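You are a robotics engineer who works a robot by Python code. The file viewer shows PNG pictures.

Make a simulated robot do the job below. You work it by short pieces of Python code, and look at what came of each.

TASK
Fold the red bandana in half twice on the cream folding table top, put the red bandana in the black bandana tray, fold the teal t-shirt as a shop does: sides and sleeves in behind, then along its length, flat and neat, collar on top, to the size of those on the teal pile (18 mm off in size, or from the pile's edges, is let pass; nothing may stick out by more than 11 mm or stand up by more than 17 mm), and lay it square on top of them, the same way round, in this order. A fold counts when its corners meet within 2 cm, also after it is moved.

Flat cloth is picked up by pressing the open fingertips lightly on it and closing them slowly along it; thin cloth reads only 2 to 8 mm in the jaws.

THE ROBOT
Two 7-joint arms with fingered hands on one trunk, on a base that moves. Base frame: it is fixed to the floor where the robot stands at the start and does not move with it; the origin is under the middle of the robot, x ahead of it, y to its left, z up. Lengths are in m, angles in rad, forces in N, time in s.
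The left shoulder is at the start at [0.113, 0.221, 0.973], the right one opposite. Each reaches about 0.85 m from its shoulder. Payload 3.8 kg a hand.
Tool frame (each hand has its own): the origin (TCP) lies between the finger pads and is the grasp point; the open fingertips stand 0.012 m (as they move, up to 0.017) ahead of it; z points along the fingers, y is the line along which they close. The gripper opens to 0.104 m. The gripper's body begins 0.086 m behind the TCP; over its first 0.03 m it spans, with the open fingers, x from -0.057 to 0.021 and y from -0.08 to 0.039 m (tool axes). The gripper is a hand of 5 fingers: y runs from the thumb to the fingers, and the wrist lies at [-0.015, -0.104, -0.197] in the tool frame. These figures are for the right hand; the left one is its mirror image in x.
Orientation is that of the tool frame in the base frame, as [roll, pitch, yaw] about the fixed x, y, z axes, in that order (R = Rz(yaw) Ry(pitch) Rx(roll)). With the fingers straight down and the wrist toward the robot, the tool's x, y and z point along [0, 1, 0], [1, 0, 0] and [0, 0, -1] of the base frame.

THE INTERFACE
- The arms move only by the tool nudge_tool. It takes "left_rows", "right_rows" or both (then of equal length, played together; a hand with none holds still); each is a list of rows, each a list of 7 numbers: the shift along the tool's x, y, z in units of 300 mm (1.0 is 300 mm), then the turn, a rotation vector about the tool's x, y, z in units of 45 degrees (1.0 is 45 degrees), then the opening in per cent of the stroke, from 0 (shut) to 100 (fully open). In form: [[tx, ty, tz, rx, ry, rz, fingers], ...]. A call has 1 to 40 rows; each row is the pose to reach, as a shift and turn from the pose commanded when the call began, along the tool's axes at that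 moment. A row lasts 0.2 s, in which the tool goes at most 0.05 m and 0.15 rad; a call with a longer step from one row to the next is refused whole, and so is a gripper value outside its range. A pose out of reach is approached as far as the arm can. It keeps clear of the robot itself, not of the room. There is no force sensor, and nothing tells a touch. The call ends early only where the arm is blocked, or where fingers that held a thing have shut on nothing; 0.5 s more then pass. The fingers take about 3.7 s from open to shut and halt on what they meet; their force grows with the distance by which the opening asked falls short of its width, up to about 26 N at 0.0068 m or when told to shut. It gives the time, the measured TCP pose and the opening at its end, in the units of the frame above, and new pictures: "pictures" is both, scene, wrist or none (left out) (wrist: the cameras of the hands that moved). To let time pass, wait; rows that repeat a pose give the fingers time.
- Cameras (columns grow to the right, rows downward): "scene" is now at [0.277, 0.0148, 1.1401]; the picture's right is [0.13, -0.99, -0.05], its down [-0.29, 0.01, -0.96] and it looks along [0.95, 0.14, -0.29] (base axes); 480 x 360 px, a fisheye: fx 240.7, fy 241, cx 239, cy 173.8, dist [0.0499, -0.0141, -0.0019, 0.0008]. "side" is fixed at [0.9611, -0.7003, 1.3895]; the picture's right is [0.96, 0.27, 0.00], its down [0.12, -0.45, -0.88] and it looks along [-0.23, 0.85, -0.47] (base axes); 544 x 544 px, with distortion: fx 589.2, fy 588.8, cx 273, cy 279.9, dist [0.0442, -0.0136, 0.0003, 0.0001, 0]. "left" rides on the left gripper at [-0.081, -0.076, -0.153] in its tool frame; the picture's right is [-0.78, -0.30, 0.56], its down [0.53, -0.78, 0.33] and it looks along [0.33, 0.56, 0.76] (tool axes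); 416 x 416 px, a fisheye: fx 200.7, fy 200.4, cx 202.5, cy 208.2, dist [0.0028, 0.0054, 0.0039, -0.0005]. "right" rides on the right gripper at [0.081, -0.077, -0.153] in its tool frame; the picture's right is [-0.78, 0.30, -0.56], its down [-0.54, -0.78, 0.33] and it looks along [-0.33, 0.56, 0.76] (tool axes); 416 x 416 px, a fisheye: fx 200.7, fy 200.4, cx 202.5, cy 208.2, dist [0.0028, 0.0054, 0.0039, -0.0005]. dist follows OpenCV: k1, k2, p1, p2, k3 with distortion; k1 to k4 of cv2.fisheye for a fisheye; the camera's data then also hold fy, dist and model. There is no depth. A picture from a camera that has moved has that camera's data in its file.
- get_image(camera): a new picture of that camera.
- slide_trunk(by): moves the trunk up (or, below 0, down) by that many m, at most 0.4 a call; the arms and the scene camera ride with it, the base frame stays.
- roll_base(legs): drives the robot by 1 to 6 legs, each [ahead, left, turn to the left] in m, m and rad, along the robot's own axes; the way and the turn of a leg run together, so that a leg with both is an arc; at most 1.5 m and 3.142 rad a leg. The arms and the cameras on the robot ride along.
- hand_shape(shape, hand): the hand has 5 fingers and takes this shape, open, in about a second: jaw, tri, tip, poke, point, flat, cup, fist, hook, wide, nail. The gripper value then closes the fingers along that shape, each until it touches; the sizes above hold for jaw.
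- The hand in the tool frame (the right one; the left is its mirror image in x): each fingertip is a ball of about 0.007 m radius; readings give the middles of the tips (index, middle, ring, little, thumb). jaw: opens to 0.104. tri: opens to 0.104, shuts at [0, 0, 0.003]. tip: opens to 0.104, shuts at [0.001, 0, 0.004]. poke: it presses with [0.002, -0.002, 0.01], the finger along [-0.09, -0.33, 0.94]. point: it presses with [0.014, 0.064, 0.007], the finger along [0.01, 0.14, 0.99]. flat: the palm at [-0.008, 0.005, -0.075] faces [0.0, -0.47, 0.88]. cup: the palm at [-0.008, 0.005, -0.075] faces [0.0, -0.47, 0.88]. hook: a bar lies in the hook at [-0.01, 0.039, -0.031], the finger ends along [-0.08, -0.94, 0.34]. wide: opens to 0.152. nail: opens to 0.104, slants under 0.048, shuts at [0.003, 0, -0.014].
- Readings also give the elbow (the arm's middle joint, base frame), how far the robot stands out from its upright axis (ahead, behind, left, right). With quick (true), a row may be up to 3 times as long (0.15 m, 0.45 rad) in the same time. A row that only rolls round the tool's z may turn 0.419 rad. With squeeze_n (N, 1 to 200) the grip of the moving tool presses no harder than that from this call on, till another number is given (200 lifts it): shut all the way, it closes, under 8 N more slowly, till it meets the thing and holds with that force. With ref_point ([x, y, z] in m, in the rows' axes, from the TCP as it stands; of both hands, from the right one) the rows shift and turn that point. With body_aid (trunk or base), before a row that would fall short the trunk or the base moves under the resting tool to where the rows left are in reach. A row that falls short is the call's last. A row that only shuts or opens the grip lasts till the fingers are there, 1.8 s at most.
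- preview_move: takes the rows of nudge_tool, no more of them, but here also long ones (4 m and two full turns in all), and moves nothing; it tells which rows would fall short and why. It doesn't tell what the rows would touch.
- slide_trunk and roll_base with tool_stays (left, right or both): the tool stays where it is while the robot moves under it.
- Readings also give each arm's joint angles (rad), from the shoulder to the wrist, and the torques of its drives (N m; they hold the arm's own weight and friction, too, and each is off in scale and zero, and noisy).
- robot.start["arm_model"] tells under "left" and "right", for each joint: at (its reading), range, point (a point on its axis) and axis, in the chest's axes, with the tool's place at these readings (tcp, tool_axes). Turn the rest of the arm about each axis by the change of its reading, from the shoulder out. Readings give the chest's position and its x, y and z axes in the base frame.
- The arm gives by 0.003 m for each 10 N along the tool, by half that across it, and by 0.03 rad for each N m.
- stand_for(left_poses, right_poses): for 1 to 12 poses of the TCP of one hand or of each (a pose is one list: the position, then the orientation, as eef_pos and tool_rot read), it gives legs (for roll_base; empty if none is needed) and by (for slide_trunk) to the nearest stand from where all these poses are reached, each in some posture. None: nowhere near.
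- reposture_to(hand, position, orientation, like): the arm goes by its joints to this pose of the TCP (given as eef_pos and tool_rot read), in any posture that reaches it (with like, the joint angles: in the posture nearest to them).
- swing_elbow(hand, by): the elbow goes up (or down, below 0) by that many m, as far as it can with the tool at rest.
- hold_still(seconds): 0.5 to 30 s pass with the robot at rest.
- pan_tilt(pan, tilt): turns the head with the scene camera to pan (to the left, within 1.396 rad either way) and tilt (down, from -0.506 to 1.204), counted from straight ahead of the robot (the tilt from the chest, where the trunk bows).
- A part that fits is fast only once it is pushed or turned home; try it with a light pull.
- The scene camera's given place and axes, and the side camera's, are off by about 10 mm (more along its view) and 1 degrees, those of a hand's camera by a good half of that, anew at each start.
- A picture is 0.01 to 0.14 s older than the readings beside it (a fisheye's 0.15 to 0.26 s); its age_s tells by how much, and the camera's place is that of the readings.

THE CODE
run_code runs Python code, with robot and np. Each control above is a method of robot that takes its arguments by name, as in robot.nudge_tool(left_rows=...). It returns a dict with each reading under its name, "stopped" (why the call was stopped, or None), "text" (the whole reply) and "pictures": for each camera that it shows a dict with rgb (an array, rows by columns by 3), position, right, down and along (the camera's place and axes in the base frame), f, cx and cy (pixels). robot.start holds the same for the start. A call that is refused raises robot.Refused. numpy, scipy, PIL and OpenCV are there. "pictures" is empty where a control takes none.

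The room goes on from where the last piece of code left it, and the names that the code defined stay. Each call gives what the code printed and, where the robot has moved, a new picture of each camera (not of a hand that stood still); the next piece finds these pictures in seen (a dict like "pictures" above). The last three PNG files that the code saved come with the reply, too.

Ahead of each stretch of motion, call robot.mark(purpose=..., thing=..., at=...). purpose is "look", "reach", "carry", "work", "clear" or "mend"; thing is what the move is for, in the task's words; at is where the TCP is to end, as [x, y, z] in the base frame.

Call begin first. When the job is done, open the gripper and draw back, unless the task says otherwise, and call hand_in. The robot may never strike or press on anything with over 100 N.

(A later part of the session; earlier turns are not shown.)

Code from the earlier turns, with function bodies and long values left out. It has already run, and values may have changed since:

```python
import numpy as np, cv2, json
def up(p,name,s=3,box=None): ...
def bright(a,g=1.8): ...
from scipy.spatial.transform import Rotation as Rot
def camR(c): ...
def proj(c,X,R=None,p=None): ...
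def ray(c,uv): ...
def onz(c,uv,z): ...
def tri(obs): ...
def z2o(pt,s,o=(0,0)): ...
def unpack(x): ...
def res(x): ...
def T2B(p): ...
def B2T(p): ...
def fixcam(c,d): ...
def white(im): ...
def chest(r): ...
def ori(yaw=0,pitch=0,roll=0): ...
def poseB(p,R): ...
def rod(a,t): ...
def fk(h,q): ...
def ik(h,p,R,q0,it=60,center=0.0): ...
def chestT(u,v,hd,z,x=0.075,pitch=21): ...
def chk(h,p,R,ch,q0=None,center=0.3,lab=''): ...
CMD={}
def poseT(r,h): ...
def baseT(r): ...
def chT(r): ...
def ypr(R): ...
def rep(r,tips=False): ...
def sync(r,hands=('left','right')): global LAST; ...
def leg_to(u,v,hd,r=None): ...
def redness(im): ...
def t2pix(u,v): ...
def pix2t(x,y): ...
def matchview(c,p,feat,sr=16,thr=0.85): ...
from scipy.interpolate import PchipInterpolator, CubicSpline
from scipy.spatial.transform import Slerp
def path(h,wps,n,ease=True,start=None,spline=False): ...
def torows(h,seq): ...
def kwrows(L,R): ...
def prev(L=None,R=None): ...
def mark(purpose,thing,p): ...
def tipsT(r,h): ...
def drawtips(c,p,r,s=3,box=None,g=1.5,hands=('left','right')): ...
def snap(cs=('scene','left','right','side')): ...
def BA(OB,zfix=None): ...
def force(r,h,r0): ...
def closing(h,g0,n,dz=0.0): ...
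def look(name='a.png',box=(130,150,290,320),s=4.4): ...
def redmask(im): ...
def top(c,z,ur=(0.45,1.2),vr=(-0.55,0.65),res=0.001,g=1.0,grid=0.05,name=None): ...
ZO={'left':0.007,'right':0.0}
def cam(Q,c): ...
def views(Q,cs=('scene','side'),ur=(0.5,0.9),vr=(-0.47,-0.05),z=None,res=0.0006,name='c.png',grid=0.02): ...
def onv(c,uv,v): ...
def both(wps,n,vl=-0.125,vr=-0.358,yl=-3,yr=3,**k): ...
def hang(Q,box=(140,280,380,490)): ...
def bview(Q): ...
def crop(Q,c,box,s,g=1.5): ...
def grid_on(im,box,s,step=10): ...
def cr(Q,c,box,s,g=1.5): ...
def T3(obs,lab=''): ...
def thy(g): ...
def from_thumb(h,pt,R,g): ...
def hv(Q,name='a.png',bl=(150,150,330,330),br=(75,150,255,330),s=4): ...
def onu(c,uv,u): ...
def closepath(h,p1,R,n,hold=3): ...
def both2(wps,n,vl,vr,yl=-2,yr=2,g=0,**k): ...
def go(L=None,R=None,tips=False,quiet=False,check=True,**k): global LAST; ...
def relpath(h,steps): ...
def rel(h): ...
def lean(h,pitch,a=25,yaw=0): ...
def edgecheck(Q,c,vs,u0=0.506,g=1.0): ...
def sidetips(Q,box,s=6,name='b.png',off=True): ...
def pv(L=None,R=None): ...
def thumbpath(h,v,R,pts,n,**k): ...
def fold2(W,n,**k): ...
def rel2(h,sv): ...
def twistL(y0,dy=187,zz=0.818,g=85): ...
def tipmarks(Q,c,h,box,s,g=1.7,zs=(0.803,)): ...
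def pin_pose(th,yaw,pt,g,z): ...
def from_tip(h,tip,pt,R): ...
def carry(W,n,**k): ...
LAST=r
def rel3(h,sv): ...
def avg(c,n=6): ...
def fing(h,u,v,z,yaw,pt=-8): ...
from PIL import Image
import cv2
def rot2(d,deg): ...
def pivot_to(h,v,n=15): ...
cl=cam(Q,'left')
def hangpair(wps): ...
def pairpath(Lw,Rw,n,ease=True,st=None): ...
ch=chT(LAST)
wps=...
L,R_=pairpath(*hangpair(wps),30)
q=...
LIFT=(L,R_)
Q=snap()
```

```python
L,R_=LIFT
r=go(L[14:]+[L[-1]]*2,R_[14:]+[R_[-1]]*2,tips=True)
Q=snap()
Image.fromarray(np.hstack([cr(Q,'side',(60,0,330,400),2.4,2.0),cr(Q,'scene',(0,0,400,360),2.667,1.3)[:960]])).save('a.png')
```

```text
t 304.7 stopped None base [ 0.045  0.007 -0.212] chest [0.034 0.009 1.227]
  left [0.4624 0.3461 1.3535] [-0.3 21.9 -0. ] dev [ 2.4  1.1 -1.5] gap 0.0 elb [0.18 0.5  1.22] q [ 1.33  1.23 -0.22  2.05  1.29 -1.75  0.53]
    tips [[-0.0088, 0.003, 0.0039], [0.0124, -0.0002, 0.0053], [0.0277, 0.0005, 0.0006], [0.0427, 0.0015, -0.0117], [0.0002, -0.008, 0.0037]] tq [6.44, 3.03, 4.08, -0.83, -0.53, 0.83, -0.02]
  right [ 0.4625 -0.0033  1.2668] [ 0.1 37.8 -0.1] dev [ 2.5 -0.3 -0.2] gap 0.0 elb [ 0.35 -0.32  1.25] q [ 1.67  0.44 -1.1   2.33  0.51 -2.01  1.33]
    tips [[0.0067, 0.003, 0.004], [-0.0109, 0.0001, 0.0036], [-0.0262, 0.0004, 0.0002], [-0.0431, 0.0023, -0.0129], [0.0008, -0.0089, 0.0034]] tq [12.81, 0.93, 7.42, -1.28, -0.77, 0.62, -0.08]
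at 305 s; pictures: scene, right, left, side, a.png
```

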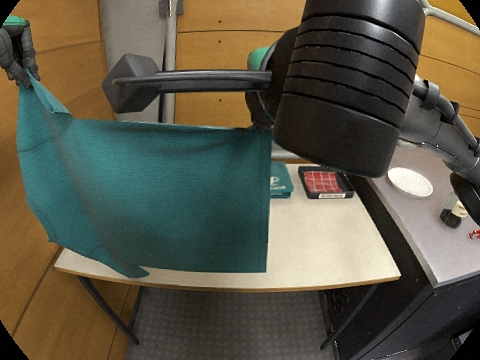

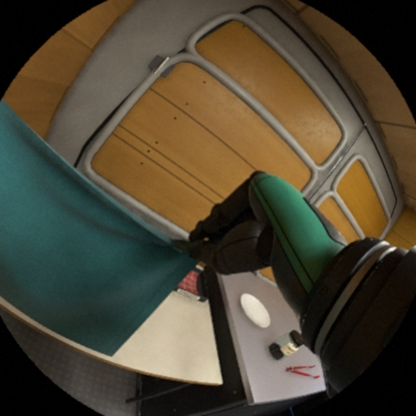

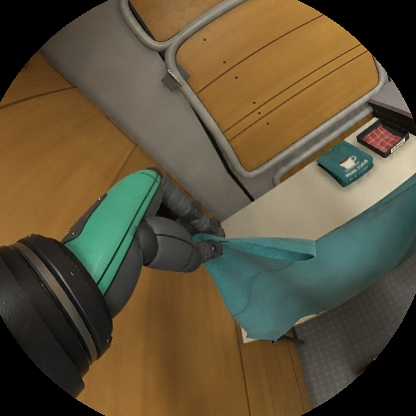

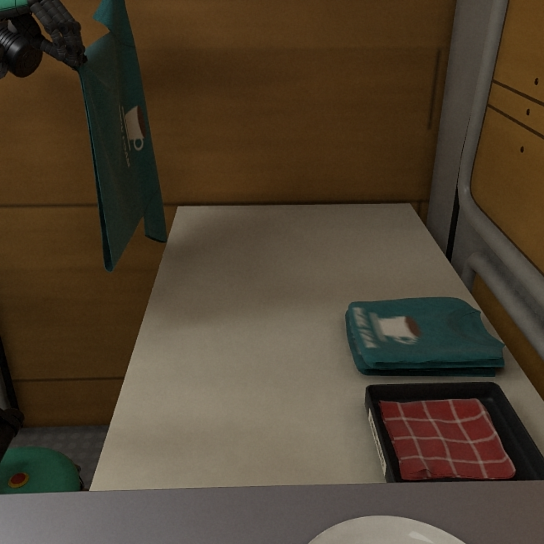

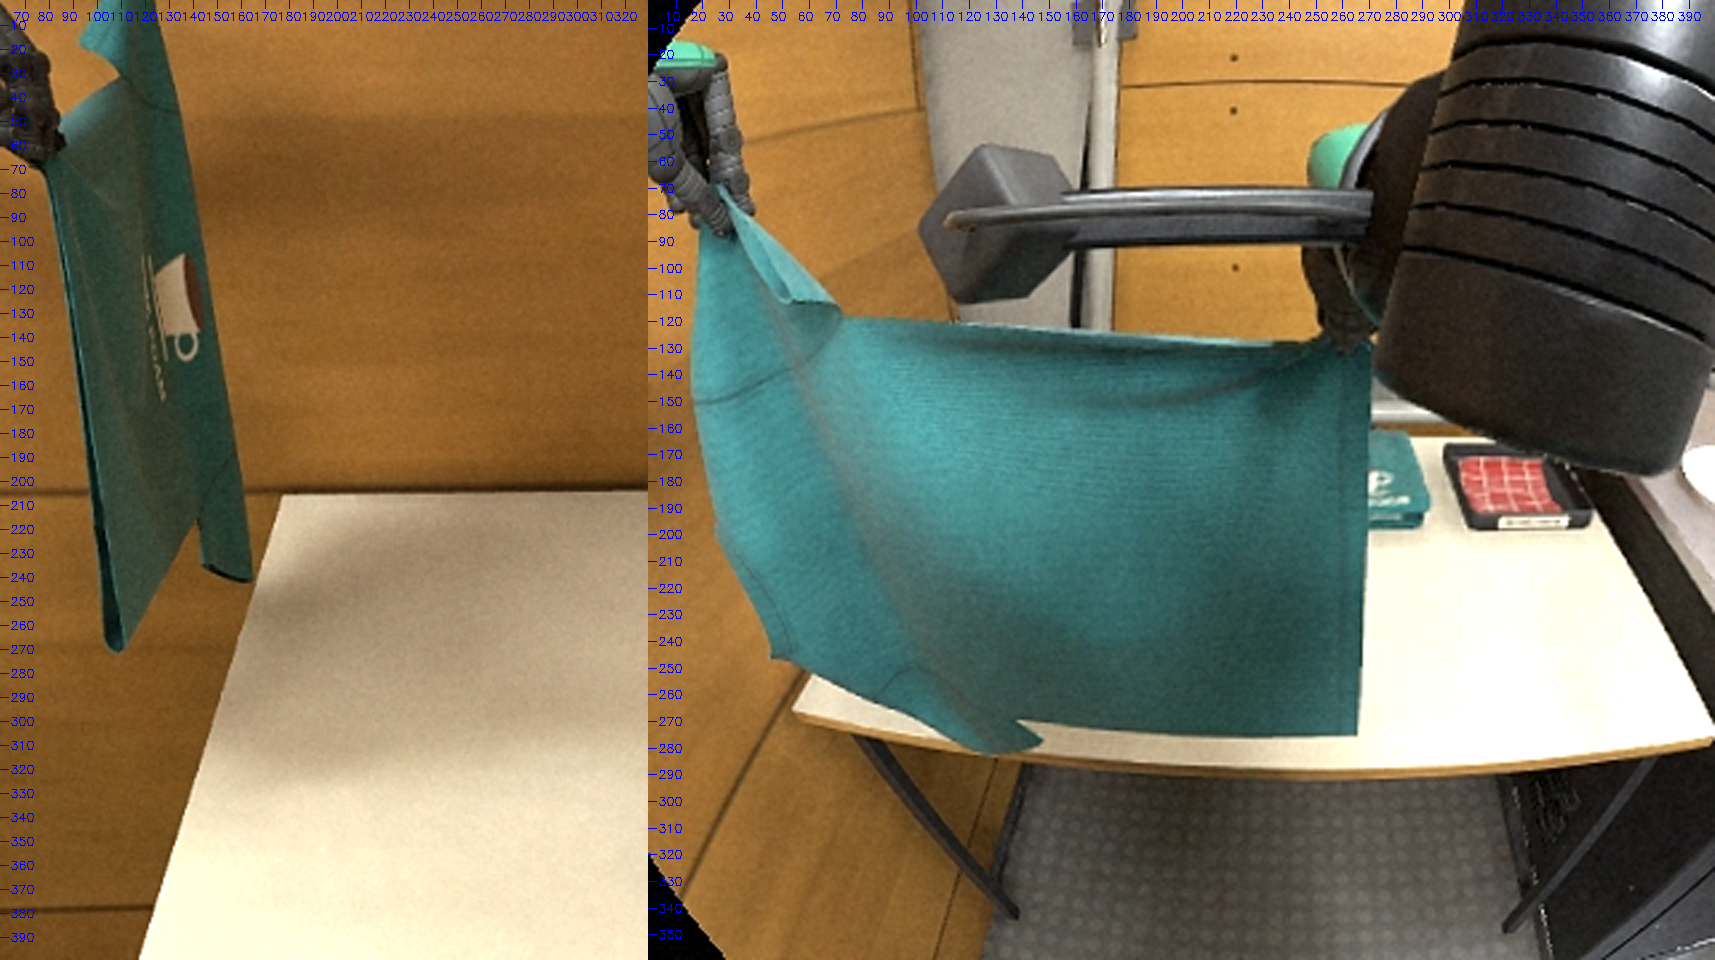

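```python
sc,sd,cl,crr=[cam(Q,c) for c in ('scene','side','left','right')]
T3([(sc,(130,282)),(sd,(164,241))],'low tip')
T3([(sc,(147.5,277.5)),(sd,(144,235))],'low cuff')
T3([(sc,(265.5,275)),(sd,(110,271)),(crr,(112,356))],'low hem')
T3([(sc,(72,118)),(sd,(110,31))],'top armpit')
T3([(sc,(50,113)),(sd,(94,18))],'top cuff')
T3([(sc,(46,246)),(cl,(245,340))],'collar low?')
T3([(sc,(25,200)),(cl,(233,318))],'collar up?')
```

```text
low tip [0.5011 0.323  0.8161] [array([-1.2, -3.5]), array([-3.1,  3.2])]
low cuff [0.4788 0.2456 0.8719] [array([-0.2, -0.6]), array([-0.5,  0.5])]
low hem [ 0.4692 -0.0358  0.9257] [array([ 0.3, -2.2]), array([-2.1,  1.4]), array([-1.3, -0.1])]
top armpit [0.4565 0.2635 1.279 ] [array([0.1, 0.5]), array([ 0. , -0.5])]
top cuff [0.4273 0.2759 1.2994] [array([0.1, 0.3]), array([ 0. , -0.2])]
collar low? [0.4734 0.5285 0.9458] [array([-0.6,  0.4]), array([ 0.3, -0.7])]
collar up? [0.4676 0.4663 1.1176] [array([ 4.3, -3.2]), array([-1.5,  5.7])]
at 305 s; pictures: none, as the robot has not moved
```

```python
def sf(psi,b,x,h,hand,O=(0.506,-0.021)):
    s,c=np.sin(np.radians(psi)),np.cos(np.radians(psi))
    return np.array([O[0]+b*s+x*c,O[1]+b*c-x*s,0.80+h+ZO[hand]])
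Lw=[((0.438,0.345,1.31),ori(0,10),0),((0.452,0.345,1.225),ori(0,6),0),((0.51,0.345,1.15),ori(0,8),0)]
Rw=[((0.453,-0.003,1.213),ori(0,28),0),((0.465,-0.003,1.12),ori(0,20),0),((0.508,-0.003,1.04),ori(0,14),0)]
for psi,(xr,hr),(xl,hl),pl,pr in [(3,(0.11,0.205),(0.138,0.292),10,10),(6,(0.175,0.155),(0.218,0.232),14,10),(8.5,(0.22,0.11),(0.265,0.183),20,12)]:
    Lw.append((sf(psi,0.366,xl,hl,'left'),ori(-psi,pl),0)); Rw.append((sf(psi,0.018,xr,hr,'right'),ori(-psi,pr),0))
for a,b in zip(Lw,Rw): print(np.round(a[0],3),np.round(b[0],3),np.linalg.norm(np.array(a[0])-b[0]-[0,0,.007]).round(3))
L,R_=pairpath(Lw,Rw,32)
print(robot.preview_move(**kwrows(L,R_))['text'][:600])
q=LAST['left_joint angles']
for i in range(1,32,3): q=chk('left',L[i][0],L[i][1],ch,q)
q=LAST['right_joint angles']
for i in range(1,32,3): q=chk('right',R_[i][0],R_[i][1],ch,q)
DOWN=(L,R_)
```

```text
[0.438 0.345 1.31 ] [ 0.453 -0.003  1.213] 0.36
[0.452 0.345 1.225] [ 0.465 -0.003  1.12 ] 0.362
[0.51  0.345 1.15 ] [ 0.508 -0.003  1.04 ] 0.363
[0.663 0.337 1.099] [ 0.617 -0.009  1.005] 0.36
[0.761 0.32  1.039] [ 0.682 -0.021  0.955] 0.359
[0.822 0.302 0.99 ] [ 0.726 -0.036  0.91 ] 0.358
every row is in reach
left fingertips at the last pose, as now bent (base frame): [[0.705, 0.521, 0.986], [0.699, 0.542, 0.984], [0.696, 0.556, 0.987], [0.691, 0.572, 1.0], [0.693, 0.528, 0.982]]
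right fingertips at the last pose, as now bent (base frame): [[0.709, 0.185, 0.906], [0.708, 0.167, 0.905], [0.71, 0.151, 0.909], [0.712, 0.135, 0.922], [0.698, 0.178, 0.903]]
 l [0.45 0.34 1.34] err 0.000 q [ 1.62  1.41 -0.59  2.06  1.45 -1.64  0.58] marg 0.37 j6 elb [0.14 0.52 1.25]
 l [0.44 0.34 1.31] err 0.000 q [ 1.74  1.45 -0.79  2.07  1.53 -1.68  0.59] marg 0.33 j6 elb [0.13 0.52 1.25]
 l [0.44 0.34 1.26] err 0.000 q [ 1.64  1.55 -0.84  2.15  1.53 -1.55  0.6 ] marg 0.36 j4 elb [0.1  0.52 1.24]
 l [0.46 0.34 1.2 ] err 0.000 q [ 1.51  1.61 -0.91  2.21  1.46 -1.37  0.62] marg 0.31 j4 elb [0.09 0.52 1.24]
 l [0.51 0.34 1.15] err 0.000 q [ 1.4   1.54 -1.    2.14  1.29 -1.21  0.65] marg 0.37 j4 elb [0.11 0.52 1.23]
 l [0.58 0.34 1.12] err 0.000 q [ 1.37  1.35 -1.04  1.93  1.18 -1.15  0.59] marg 0.58 j4 elb [0.17 0.51 1.21]
 l [0.65 0.34 1.1 ] err 0.000 q [ 1.38  1.13 -1.09  1.66  1.12 -1.09  0.48] marg 0.86 j4 elb [0.22 0.48 1.2 ]
 l [0.71 0.33 1.07] err 0.000 q [ 1.37  0.96 -1.12  1.41  1.09 -0.96  0.38] marg 1.05 j6 elb [0.26 0.45 1.19]
 l [0.76 0.32 1.04] err 0.000 q [ 1.35  0.8  -1.14  1.15  1.09 -0.82  0.26] marg 1.12 j4 elb [0.29 0.42 1.17]
 l [0.8  0.31 1.01] err 0.000 q [ 1.33  0.66 -1.13  0.92  1.13 -0.67  0.13] marg 0.89 j4 elb [0.31 0.39 1.16]
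 l [0.82 0.3  0.99] err 0.000 q [ 1.33  0.53 -1.11  0.7   1.22 -0.56 -0.06] marg 0.67 j4 elb [0.33 0.35 1.16]
 r [ 0.46 -0.    1.25] err 0.000 q [ 2.29  0.57 -1.61  2.34  0.96 -1.66  1.75] marg 0.17 j4 elb [ 0.28 -0.35  1.38]
 r [ 0.45 -0.    1.21] err 0.000 q [ 2.33  0.56 -1.71  2.34  1.05 -1.57  1.81] marg 0.17 j4 elb [ 0.28 -0.34  1.39]
 r [ 0.46 -0.    1.15] err 0.000 q [ 2.24  0.54 -1.79  2.35  0.99 -1.53  1.86] marg 0.17 j4 elb [ 0.29 -0.34  1.37]
 r [ 0.47 -0.    1.09] err 0.000 q [ 2.08  0.53 -1.86  2.3   0.87 -1.49  1.86] marg 0.22 j4 elb [ 0.32 -0.34  1.33]
 r [ 0.51 -0.    1.04] err 0.000 q [ 1.88  0.53 -1.85  2.15  0.76 -1.42  1.76] marg 0.37 j4 elb [ 0.33 -0.34  1.28]
 r [ 0.56 -0.    1.02] err 0.000 q [ 1.76  0.51 -1.79  1.96  0.74 -1.36  1.63] marg 0.55 j4 elb [ 0.34 -0.33  1.25]
 r [ 0.61 -0.01  1.01] err 0.000 q [ 1.67  0.47 -1.72  1.74  0.74 -1.29  1.5 ] marg 0.72 j6 elb [ 0.35 -0.32  1.23]
 r [ 0.65 -0.01  0.98] err 0.000 q [ 1.57  0.41 -1.67  1.56  0.69 -1.23  1.43] marg 0.77 j6 elb [ 0.35 -0.3   1.2 ]
 r [ 0.68 -0.02  0.96] err 0.000 q [ 1.48  0.35 -1.62  1.38  0.64 -1.17  1.37] marg 0.75 j2 elb [ 0.35 -0.29  1.18]
 r [ 0.71 -0.03  0.93] err 0.000 q [ 1.4   0.3  -1.58  1.23  0.56 -1.1   1.34] marg 0.70 j2 elb [ 0.35 -0.27  1.16]
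 r [ 0.73 -0.04  0.91] err 0.000 q [ 1.34  0.25 -1.54  1.1   0.5  -1.04  1.31] marg 0.65 j2 elb [ 0.35 -0.26  1.14]
at 308 s; pictures: scene, side
```

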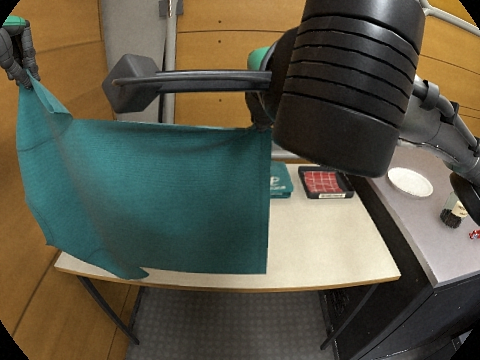

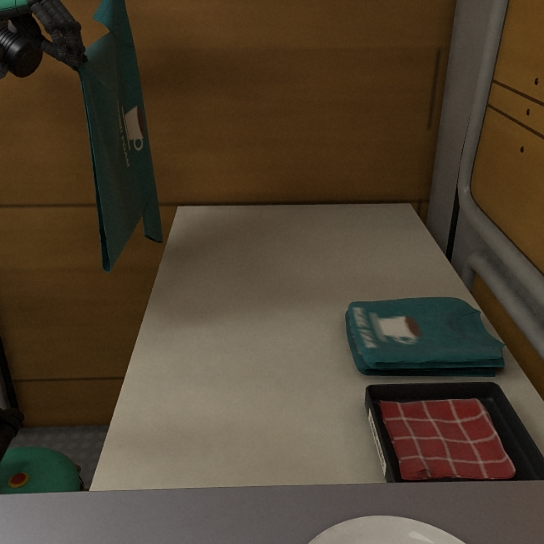

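```python
L,R_=DOWN
mark('work','teal t-shirt',L[-1][0])
r=go(L[:23],R_[:23],tips=False)
Q=snap()
Image.fromarray(np.hstack([cr(Q,'side',(90,50,360,410),2.667,2.0)[:960],cr(Q,'scene',(0,0,400,360),2.667,1.3)[:960]])).save('a.png')
```

```text
t 312.8 stopped None base [ 0.045  0.007 -0.212] chest [0.033 0.009 1.227]
  left [0.7124 0.3304 1.0713] [-4.3 11.7 -0.2] dev [ 1.8 -0.4 -1.8] gap 0.0 elb [0.27 0.43 1.13] q [ 1.09  0.81 -0.65  1.4   0.89 -1.13  0.25]
  right [ 0.6494 -0.0137  0.9835] [-4.2  9.8 -0.1] dev [ 1.  -0.1 -0.8] gap 0.0 elb [ 0.35 -0.3   1.18] q [ 1.46  0.41 -1.54  1.55  0.62 -1.28  1.34]
at 313 s; pictures: scene, right, left, side, a.png
```

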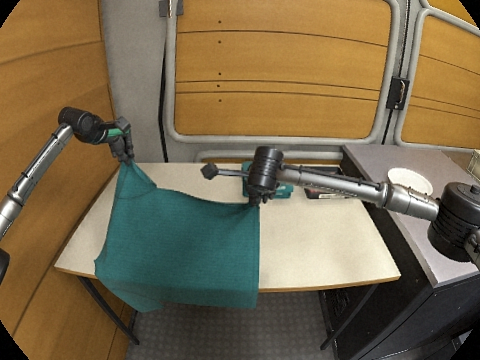

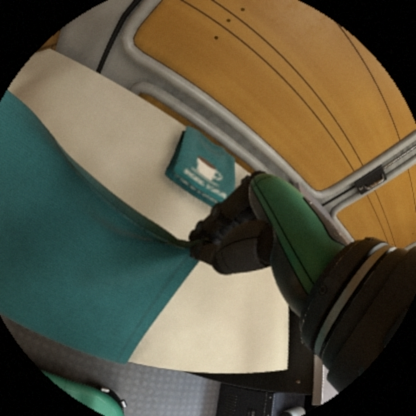

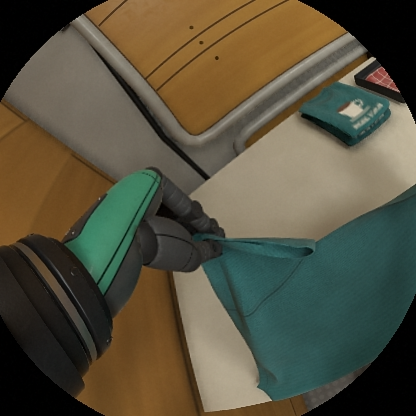

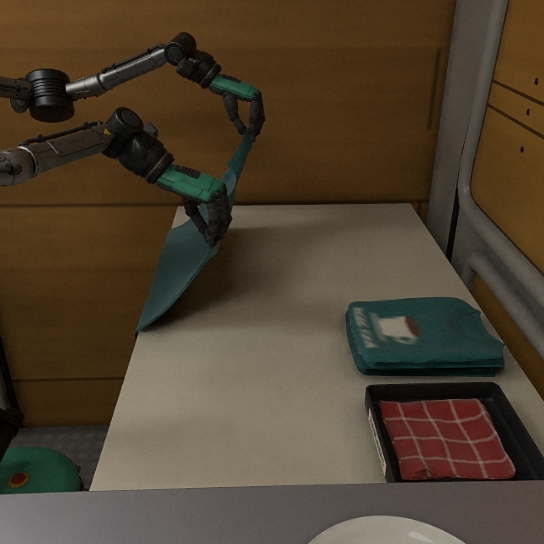

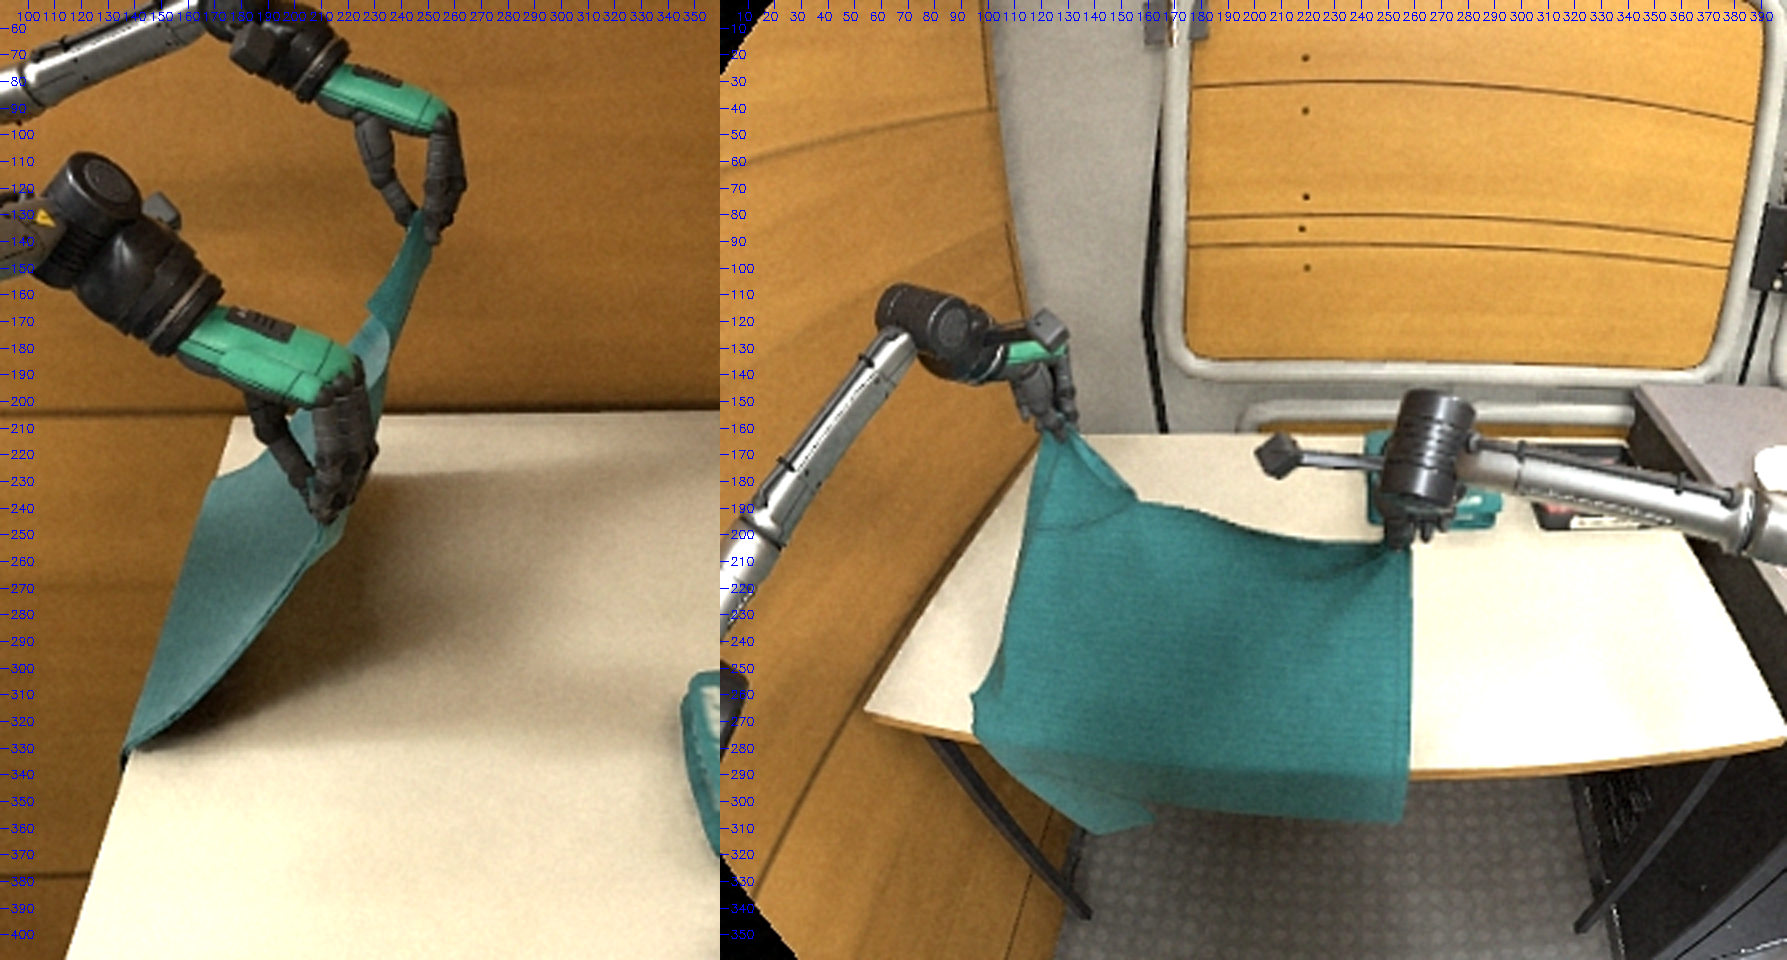

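```python
sc,sd,cl,crr=[cam(Q,c) for c in ('scene','side','left','right')]
for lab,uv in [('hem',(255,308)),('tip',(142,312.3)),('cuff',(163,307.5)),('armpit',(162,301))]:
    print(lab,[onu(sc,uv,u).round(3) for u in (0.495,0.502)])
print('collar',onz(sc,(95,260),0.81),onz(sc,(96,274),0.803))
Image.fromarray(cr(Q,'scene',(80,240,280,330),8,1.5)).save('a.png')
```

```text
hem [array([ 0.495, -0.025,  0.7  ]), array([ 0.502, -0.026,  0.686])]
tip [array([0.495, 0.346, 0.611]), array([0.502, 0.353, 0.595])]
cuff [array([0.495, 0.256, 0.671]), array([0.502, 0.261, 0.656])]
armpit [array([0.495, 0.248, 0.717]), array([0.502, 0.253, 0.703])]
collar [0.39312754 0.60317277 0.81      ] [0.35635514 0.56969986 0.803     ]
at 313 s; pictures: a.png
```

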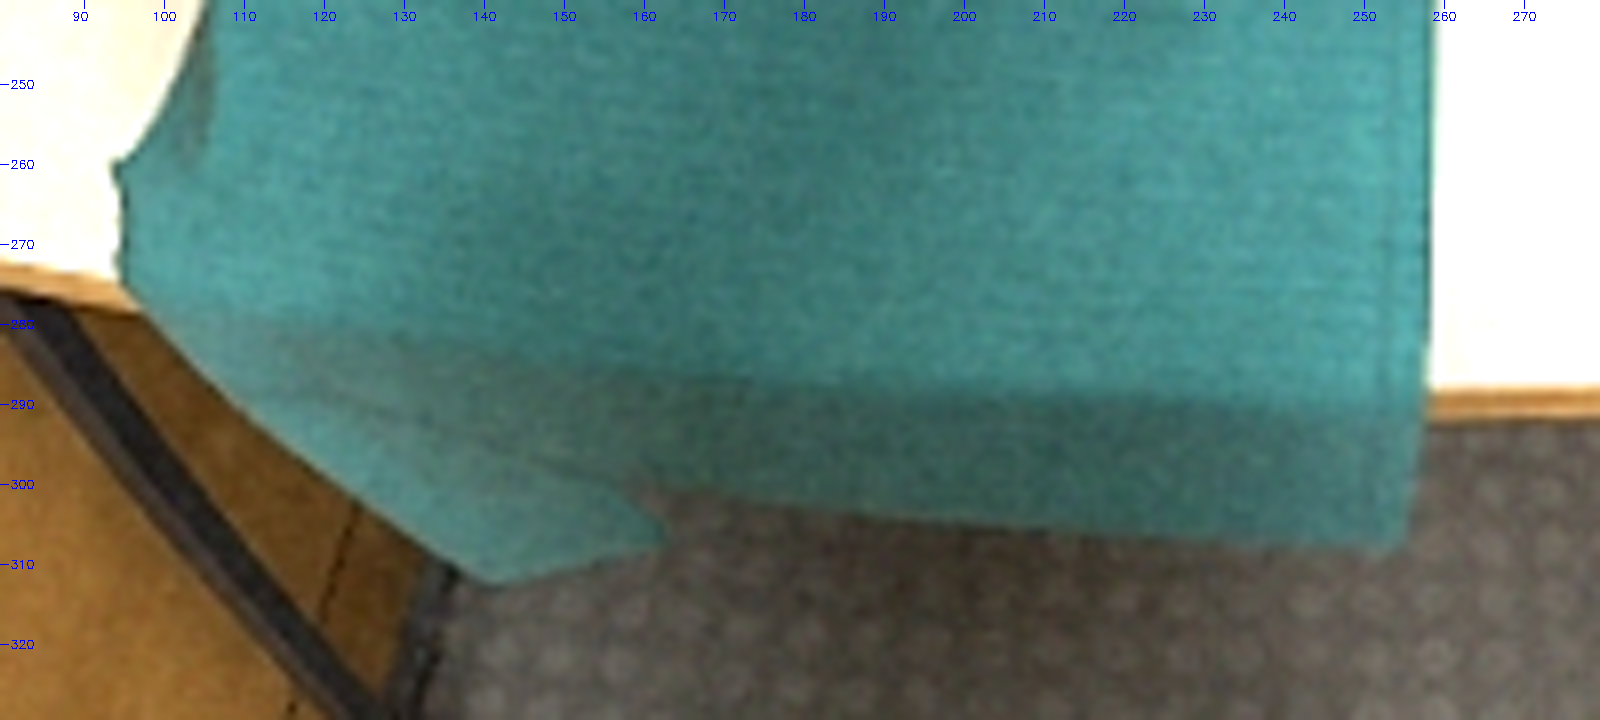

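```python
Lw=[(sf(7,0.366,0.205,0.275,'left'),ori(-7,15),0),(sf(10,0.366,0.255,0.272,'left'),ori(-10,20),0)]
Rw=[(sf(7,0.018,0.175,0.188,'right'),ori(-7,10),0),(sf(10,0.018,0.207,0.19,'right'),ori(-10,12),0)]
for a,b in zip(Lw,Rw): print(np.round(a[0],3),np.round(b[0],3),np.linalg.norm(np.array(a[0])-b[0]-[0,0,.007]).round(3))
L,R_=pairpath(Lw,Rw,10)
r=go(L,R_)
Q=snap()
sc,sd,cl,crr=[cam(Q,c) for c in ('scene','side','left','right')]
Image.fromarray(np.hstack([cr(Q,'side',(90,50,360,410),2.667,2.0)[:960],cr(Q,'scene',(70,130,290,330),4.8,1.3)[:960]])).save('a.png')
```

```text
[0.754 0.317 1.082] [ 0.682 -0.024  0.988] 0.36
[0.821 0.295 1.079] [ 0.713 -0.039  0.99 ] 0.361
t 316.1 stopped None base [ 0.045  0.007 -0.212] chest [0.034 0.009 1.227]
  left [0.8226 0.295  1.0771] [-10.2  19.9  -0. ] dev [ 1.9 -0.2 -1.9] gap 0.0 elb [0.34 0.34 1.16] q [ 1.33  0.46 -0.67  0.76  0.92 -0.84 -0.13]
  right [ 0.7144 -0.0395  0.9889] [-10.1  11.9   0.1] dev [ 1.4 -0.3 -1.1] gap 0.0 elb [ 0.36 -0.28  1.18] q [ 1.48  0.32 -1.53  1.27  0.62 -1.2   1.3 ]
at 316 s; pictures: scene, right, left, side, a.png
```

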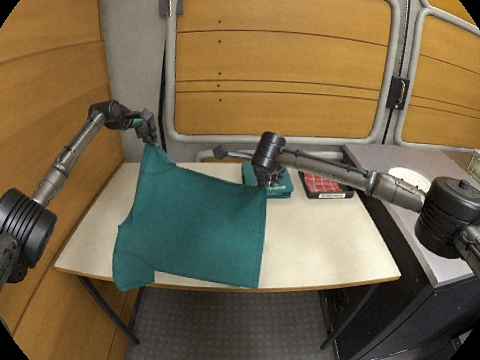

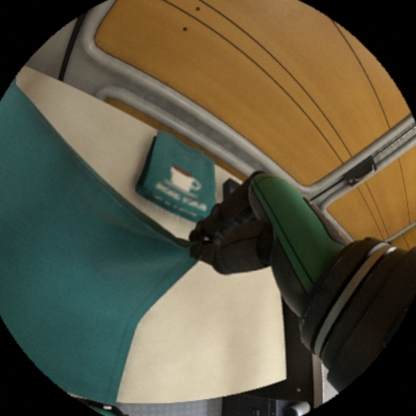

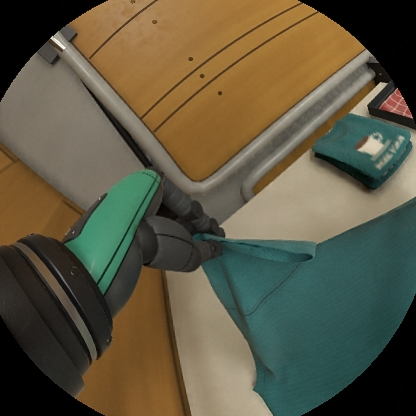

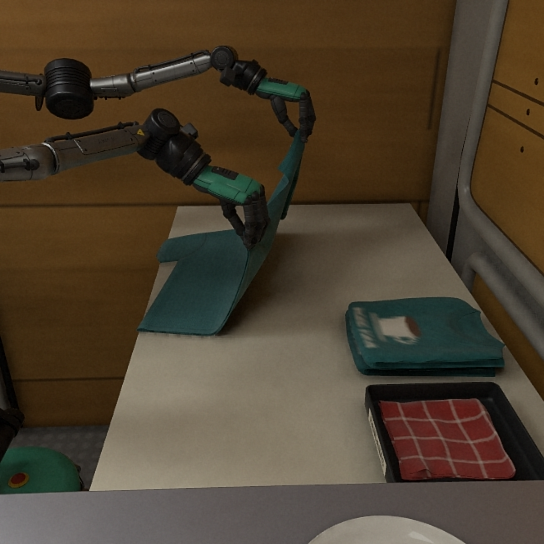

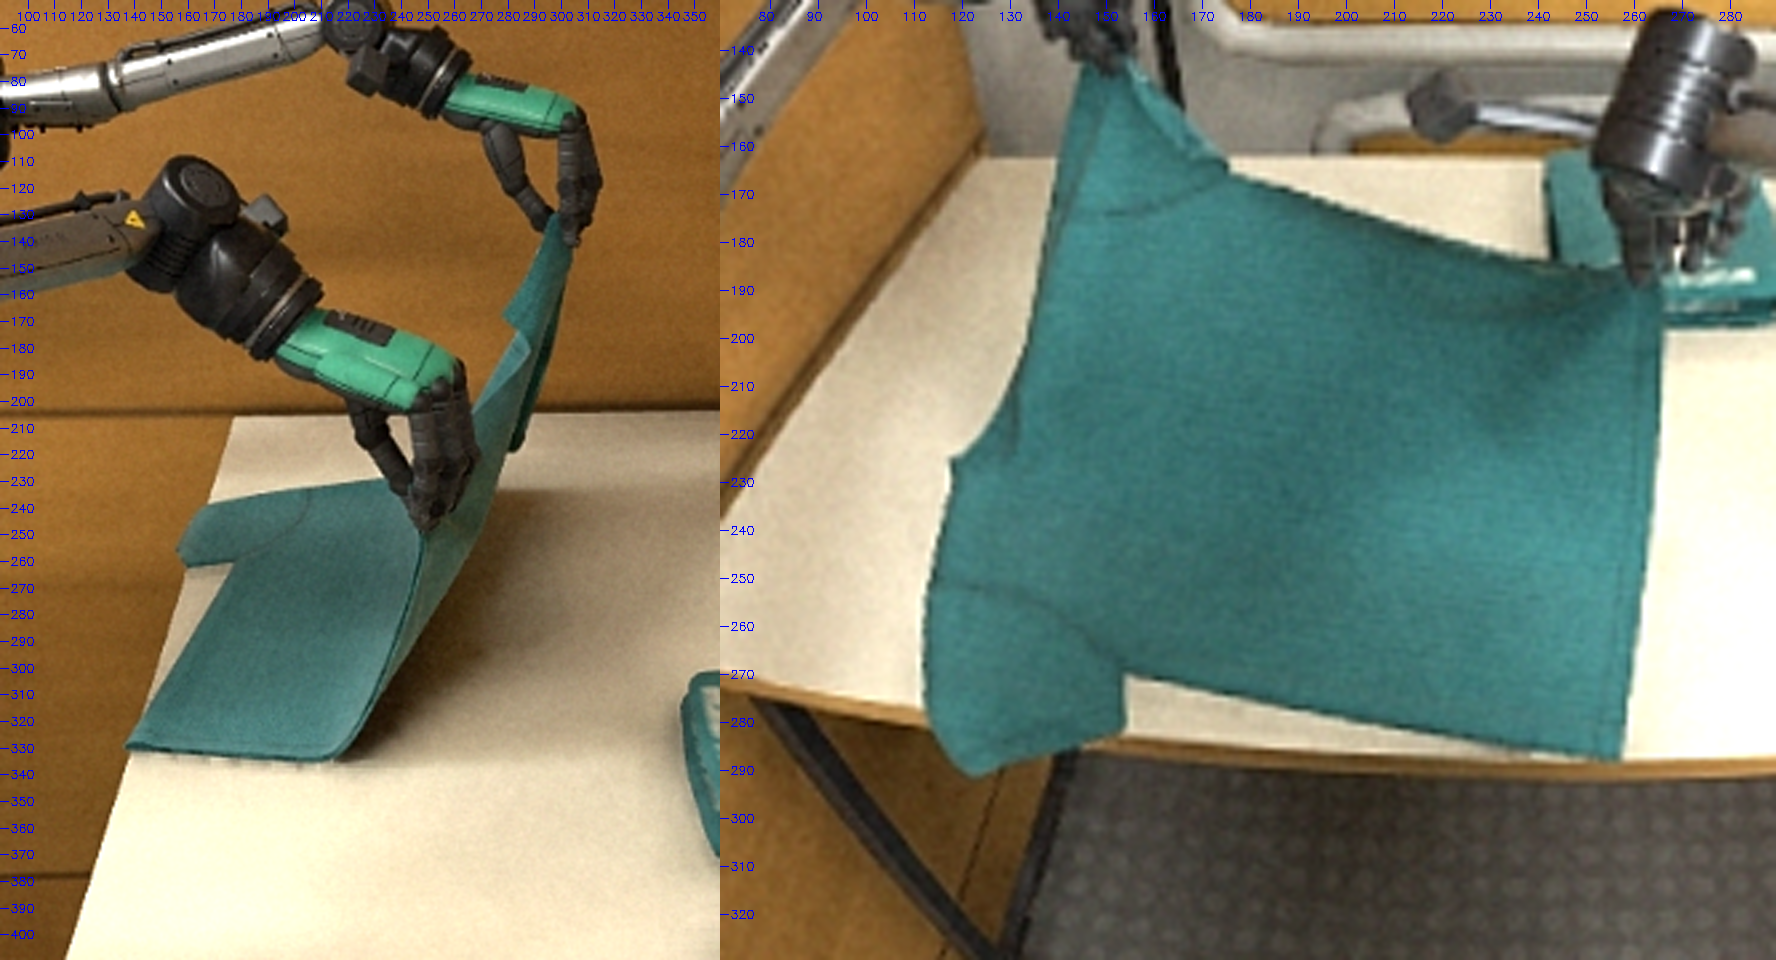

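```python
Q={c:avg(c,4) for c in ('scene','side','right','left')}
sc,sd,cl,crr=[cam(Q,c) for c in ('scene','side','left','right')]
views(Q,('scene','side'),ur=(0.44,0.90),vr=(-0.12,0.52),z=0.803,res=0.0007,grid=0.02)
for lab,a,b in [('hem',(257.3,287.8),(137,329.5)),('armpit',(153.7,269.8),(177.5,260.5)),('cuff',(154,282),(158,262)),('collar',(117.5,225),None)]:
    print(lab,B2T(onz(sc,a,0.803)).round(4), None if b is None else B2T(onz(sd,b,0.803)).round(4))
```

```text
hem [ 0.5038 -0.0259  0.803 ] [ 0.5037 -0.0252  0.803 ]
armpit [0.5473 0.264  0.803 ] [0.5453 0.2614 0.803 ]
cuff [0.5069 0.2528 0.803 ] [0.5026 0.2549 0.803 ]
collar [0.7163 0.4497 0.803 ] None
at 317 s; pictures: c.png
```

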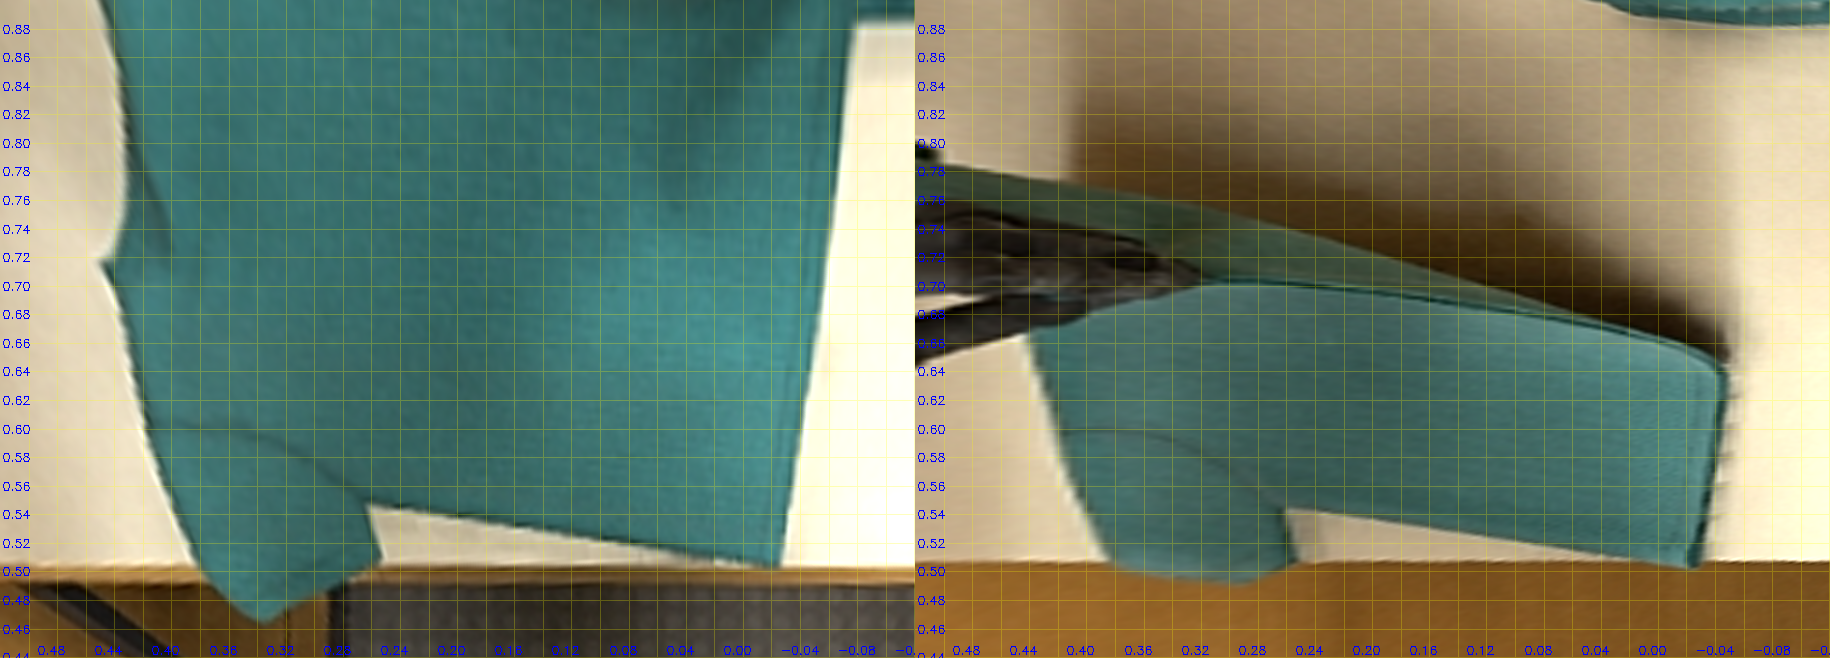

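```python
SH=dict(O=np.array([0.5038,-0.0255]),psi=8.4)
def S2T(x,b,h=0.0,hand=None):
    s,c=np.sin(np.radians(SH['psi'])),np.cos(np.radians(SH['psi'])); O=SH['O']
    return np.array([O[0]+b*s+x*c,O[1]+b*c-x*s,0.80+h+(ZO[hand] if hand else 0)])
def T2S(p):
    s,c=np.sin(np.radians(SH['psi'])),np.cos(np.radians(SH['psi'])); d=np.array(p[:2])-SH['O']
    return np.array([d[0]*c-d[1]*s,d[0]*s+d[1]*c,p[2]-0.80]).round(4)
ps=SH['psi']
W=[((0.245,0.125),(0.275,0.208),22,16),((0.276,0.074),(0.278,0.152),30,24),((0.262,0.056),(0.228,0.128),42,40),((0.246,0.042),(0.182,0.085),50,50)]
Lw=[(S2T(l[0],0.367,l[1],'left'),ori(-ps,pl),0) for r_,l,pl,pr in W]
Rw=[(S2T(r_[0],0.017,r_[1],'right'),ori(-ps,pr),0) for r_,l,pl,pr in W]
for a,b in zip(Lw,Rw): print(np.round(a[0],3),np.round(b[0],3),np.linalg.norm(np.array(a[0])-b[0]-[0,0,.007]).round(3))
L,R_=pairpath(Lw,Rw,20)
mark('work','teal t-shirt',S2T(0.15,0.367,0.03,'left'))
r=go(L,R_)
Q=snap()
sc,sd,cl,crr=[cam(Q,c) for c in ('scene','side','left','right')]
Image.fromarray(np.hstack([cr(Q,'side',(120,170,330,360),5,2.0)[:950],cr(Q,'scene',(90,170,290,310),4.5,1.3)[:950] if False else cv2.resize(cr(Q,'scene',(90,150,290,340),5,1.3),(1000,950))])).save('a.png')
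hv(Q,'b.png',bl=(130,130,400,400),br=(0,100,270,370),s=3.3)
```

```text
[0.829 0.297 1.015] [ 0.749 -0.044  0.925] 0.361
[0.832 0.297 0.959] [ 0.779 -0.049  0.874] 0.359
[0.783 0.304 0.935] [ 0.765 -0.047  0.856] 0.359
[0.737 0.311 0.892] [ 0.75  -0.045  0.842] 0.358
t 321.0 stopped None base [ 0.045  0.007 -0.212] chest [0.034 0.01  1.227]
  left [0.7381 0.3115 0.8904] [-8.4 49.6  0. ] dev [ 0.7  0.5 -1.6] gap 0.0 elb [0.21 0.39 1.01] q [ 0.52  0.62 -0.51  1.18  0.83  0.11 -0.08]
  right [ 0.7499 -0.0443  0.8409] [-8.5 49.8  0.3] dev [ 0.3  0.3 -1.1] gap 0.0 elb [ 0.32 -0.21  1.07] q [ 1.11  0.07 -1.82  0.76 -0.51 -1.03  2.21]
at 321 s; pictures: scene, right, left, side, b.png
```

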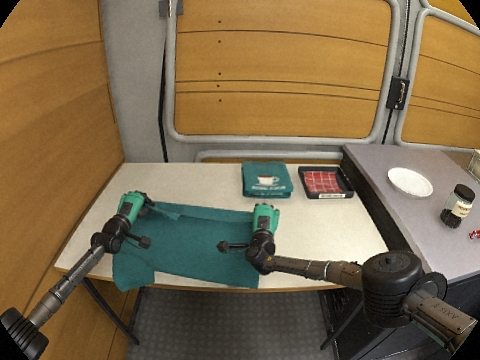

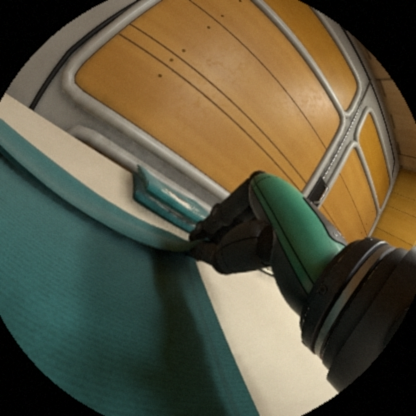

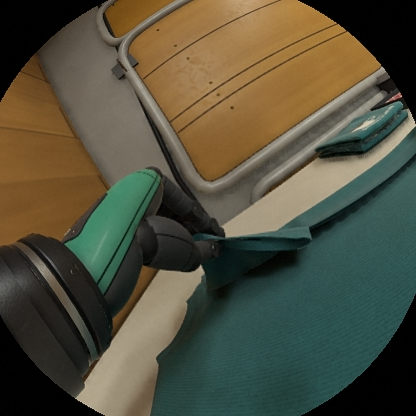

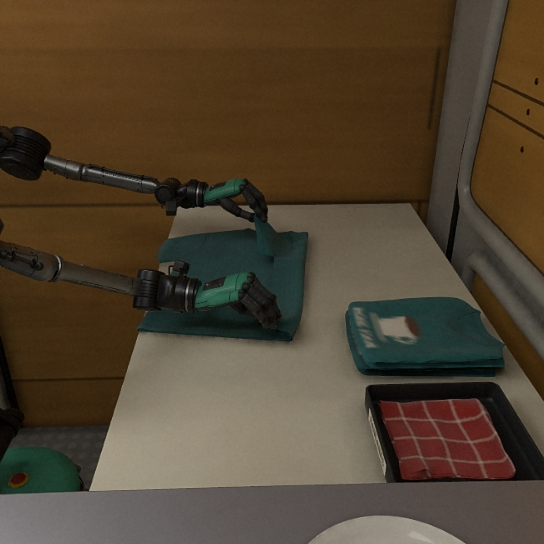

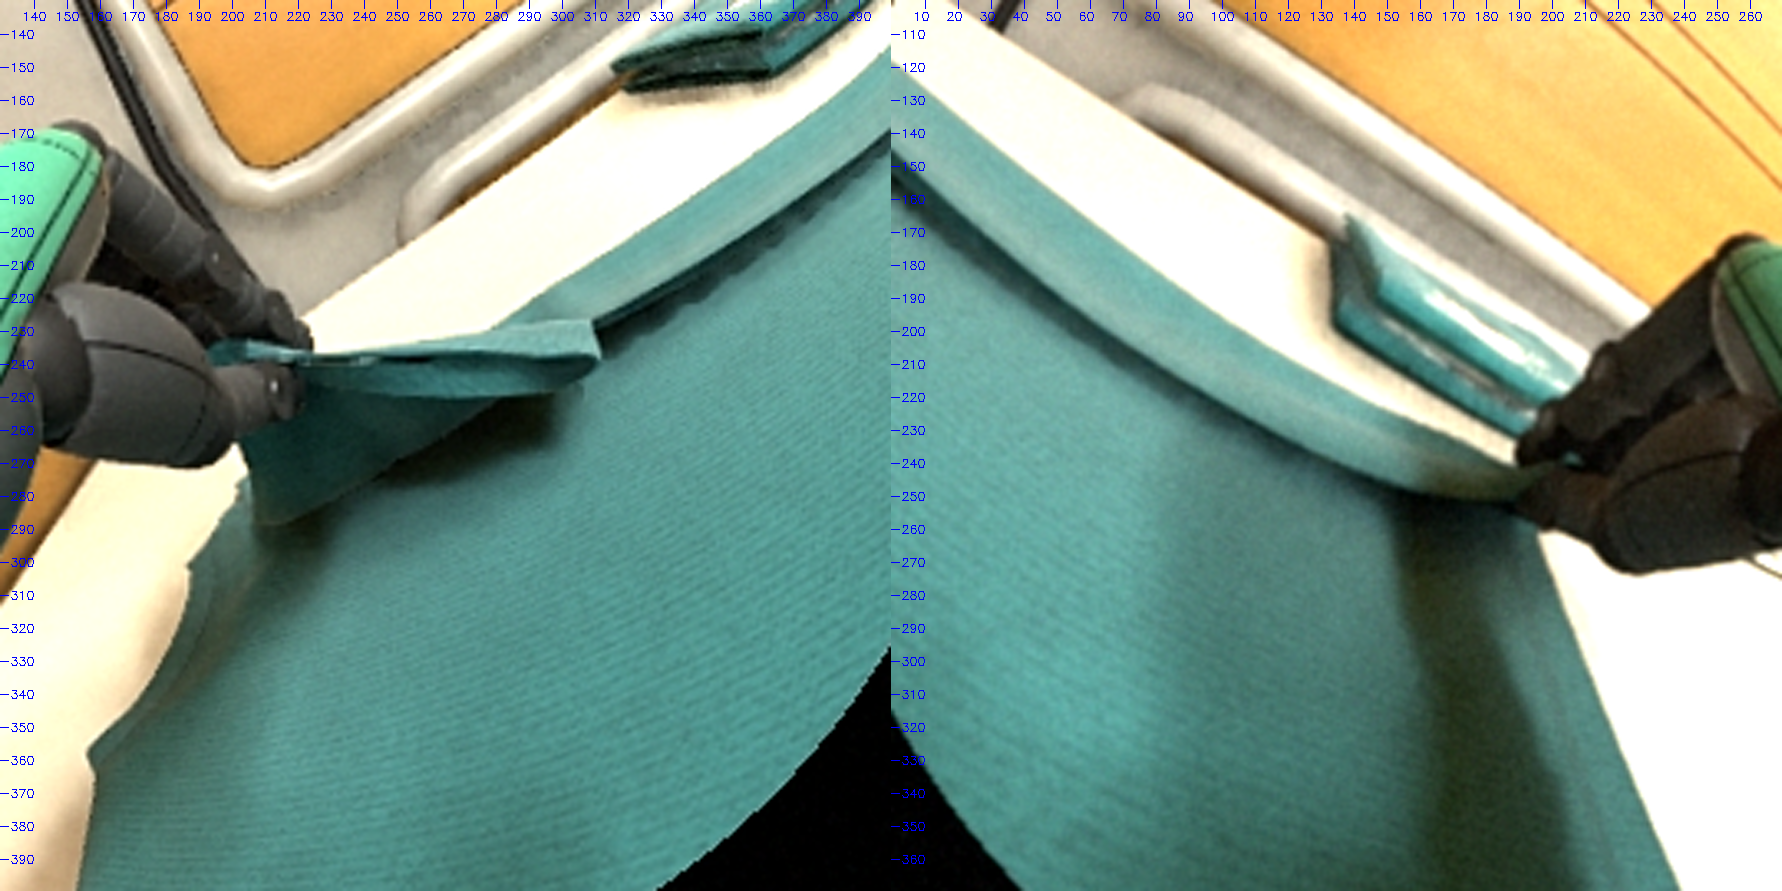

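```python
def sview(Q,cs=('scene','side'),xr=(-0.12,0.34),br=(-0.04,0.54),h=0.008,res=0.0006,name='c.png',g=(1.3,2.1),lines=(),blines=(),grid=0.02):
    xs=np.arange(xr[1],xr[0],-res); bs=np.arange(br[1],br[0],-res)
    X,B=np.meshgrid(xs,bs,indexing='ij'); s,c=np.sin(np.radians(SH['psi'])),np.cos(np.radians(SH['psi'])); O=SH['O']
    P=np.stack([O[0]+B*s+X*c,O[1]+B*c-X*s,0*X+0.80+h],-1).reshape(-1,3)
    a=np.radians(17); Pb=np.array([T2B(p) for p in np.eye(3)]); PB=P@Pb
    ims=[]
    for cn in cs:
        cm=cam(Q,cn); uv=proj(cm,PB).reshape(X.shape+(2,)).astype(np.float32)
        im=cv2.remap(np.ascontiguousarray(cm['rgb']).astype(np.uint8),uv[...,0],uv[...,1],cv2.INTER_CUBIC)
        im=np.clip(im.astype(float)*(g[1] if cn=='side' else g[0] if cn=='scene' else 1.8),0,255).astype(np.uint8); ov=im.copy()
        for x in np.arange(np.ceil(xr[0]/grid)*grid,xr[1],grid):
            y=int(round((xr[1]-x)/res)); cv2.line(ov,(0,y),(im.shape[1],y),(255,255,0),1)
        for b in np.arange(np.ceil(br[0]/grid)*grid,br[1],grid):
            y=int(round((br[1]-b)/res)); cv2.line(ov,(y,0),(y,im.shape[0]),(255,255,0),1)
        im=cv2.addWeighted(ov,0.22,im,0.78,0)
        for x in np.arange(np.ceil(xr[0]/grid)*grid,xr[1],grid): cv2.putText(im,'%d'%round(x*1000),(0,int(round((xr[1]-x)/res))+4),0,0.4,(0,0,255),1)
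        for b in np.arange(np.ceil(br[0]/grid)*grid,br[1],grid): cv2.putText(im,'%d'%round(b*1000),(int(round((br[1]-b)/res))-12,im.shape[0]-4),0,0.38,(0,0,255),1)
        for x in lines:
            y=int(round((xr[1]-x)/res))
            for k in range(0,im.shape[1],24): cv2.line(im,(k,y),(k+6,y),(255,0,0),1)
        for b in blines:
            y=int(round((br[1]-b)/res))
            for k in range(0,im.shape[0],24): cv2.line(im,(y,k),(y,k+6),(255,0,0),1)
        ims.append(im)
    Image.fromarray(np.hstack(ims)).save(name)
print(T2B([1,0,0]),T2B([0,0,1]))
Q={c:avg(c,4) for c in ('scene','side','right','left')}
sview(Q,lines=(0.2775,0.1815,0.0855))
Image.fromarray(np.hstack([cr(Q,'side',(220,190,330,350),6,2.0),cr(Q,'scene',(110,170,270,266),7,1.3)[:672].repeat(1,0) if False else cv2.resize(cr(Q,'scene',(110,160,280,290),7,1.3),(1255,960))])).save('a.png')
```

```text
[0.95630476 0.2923717  0.        ] [0. 0. 1.]
at 321 s; pictures: c.png, a.png
```

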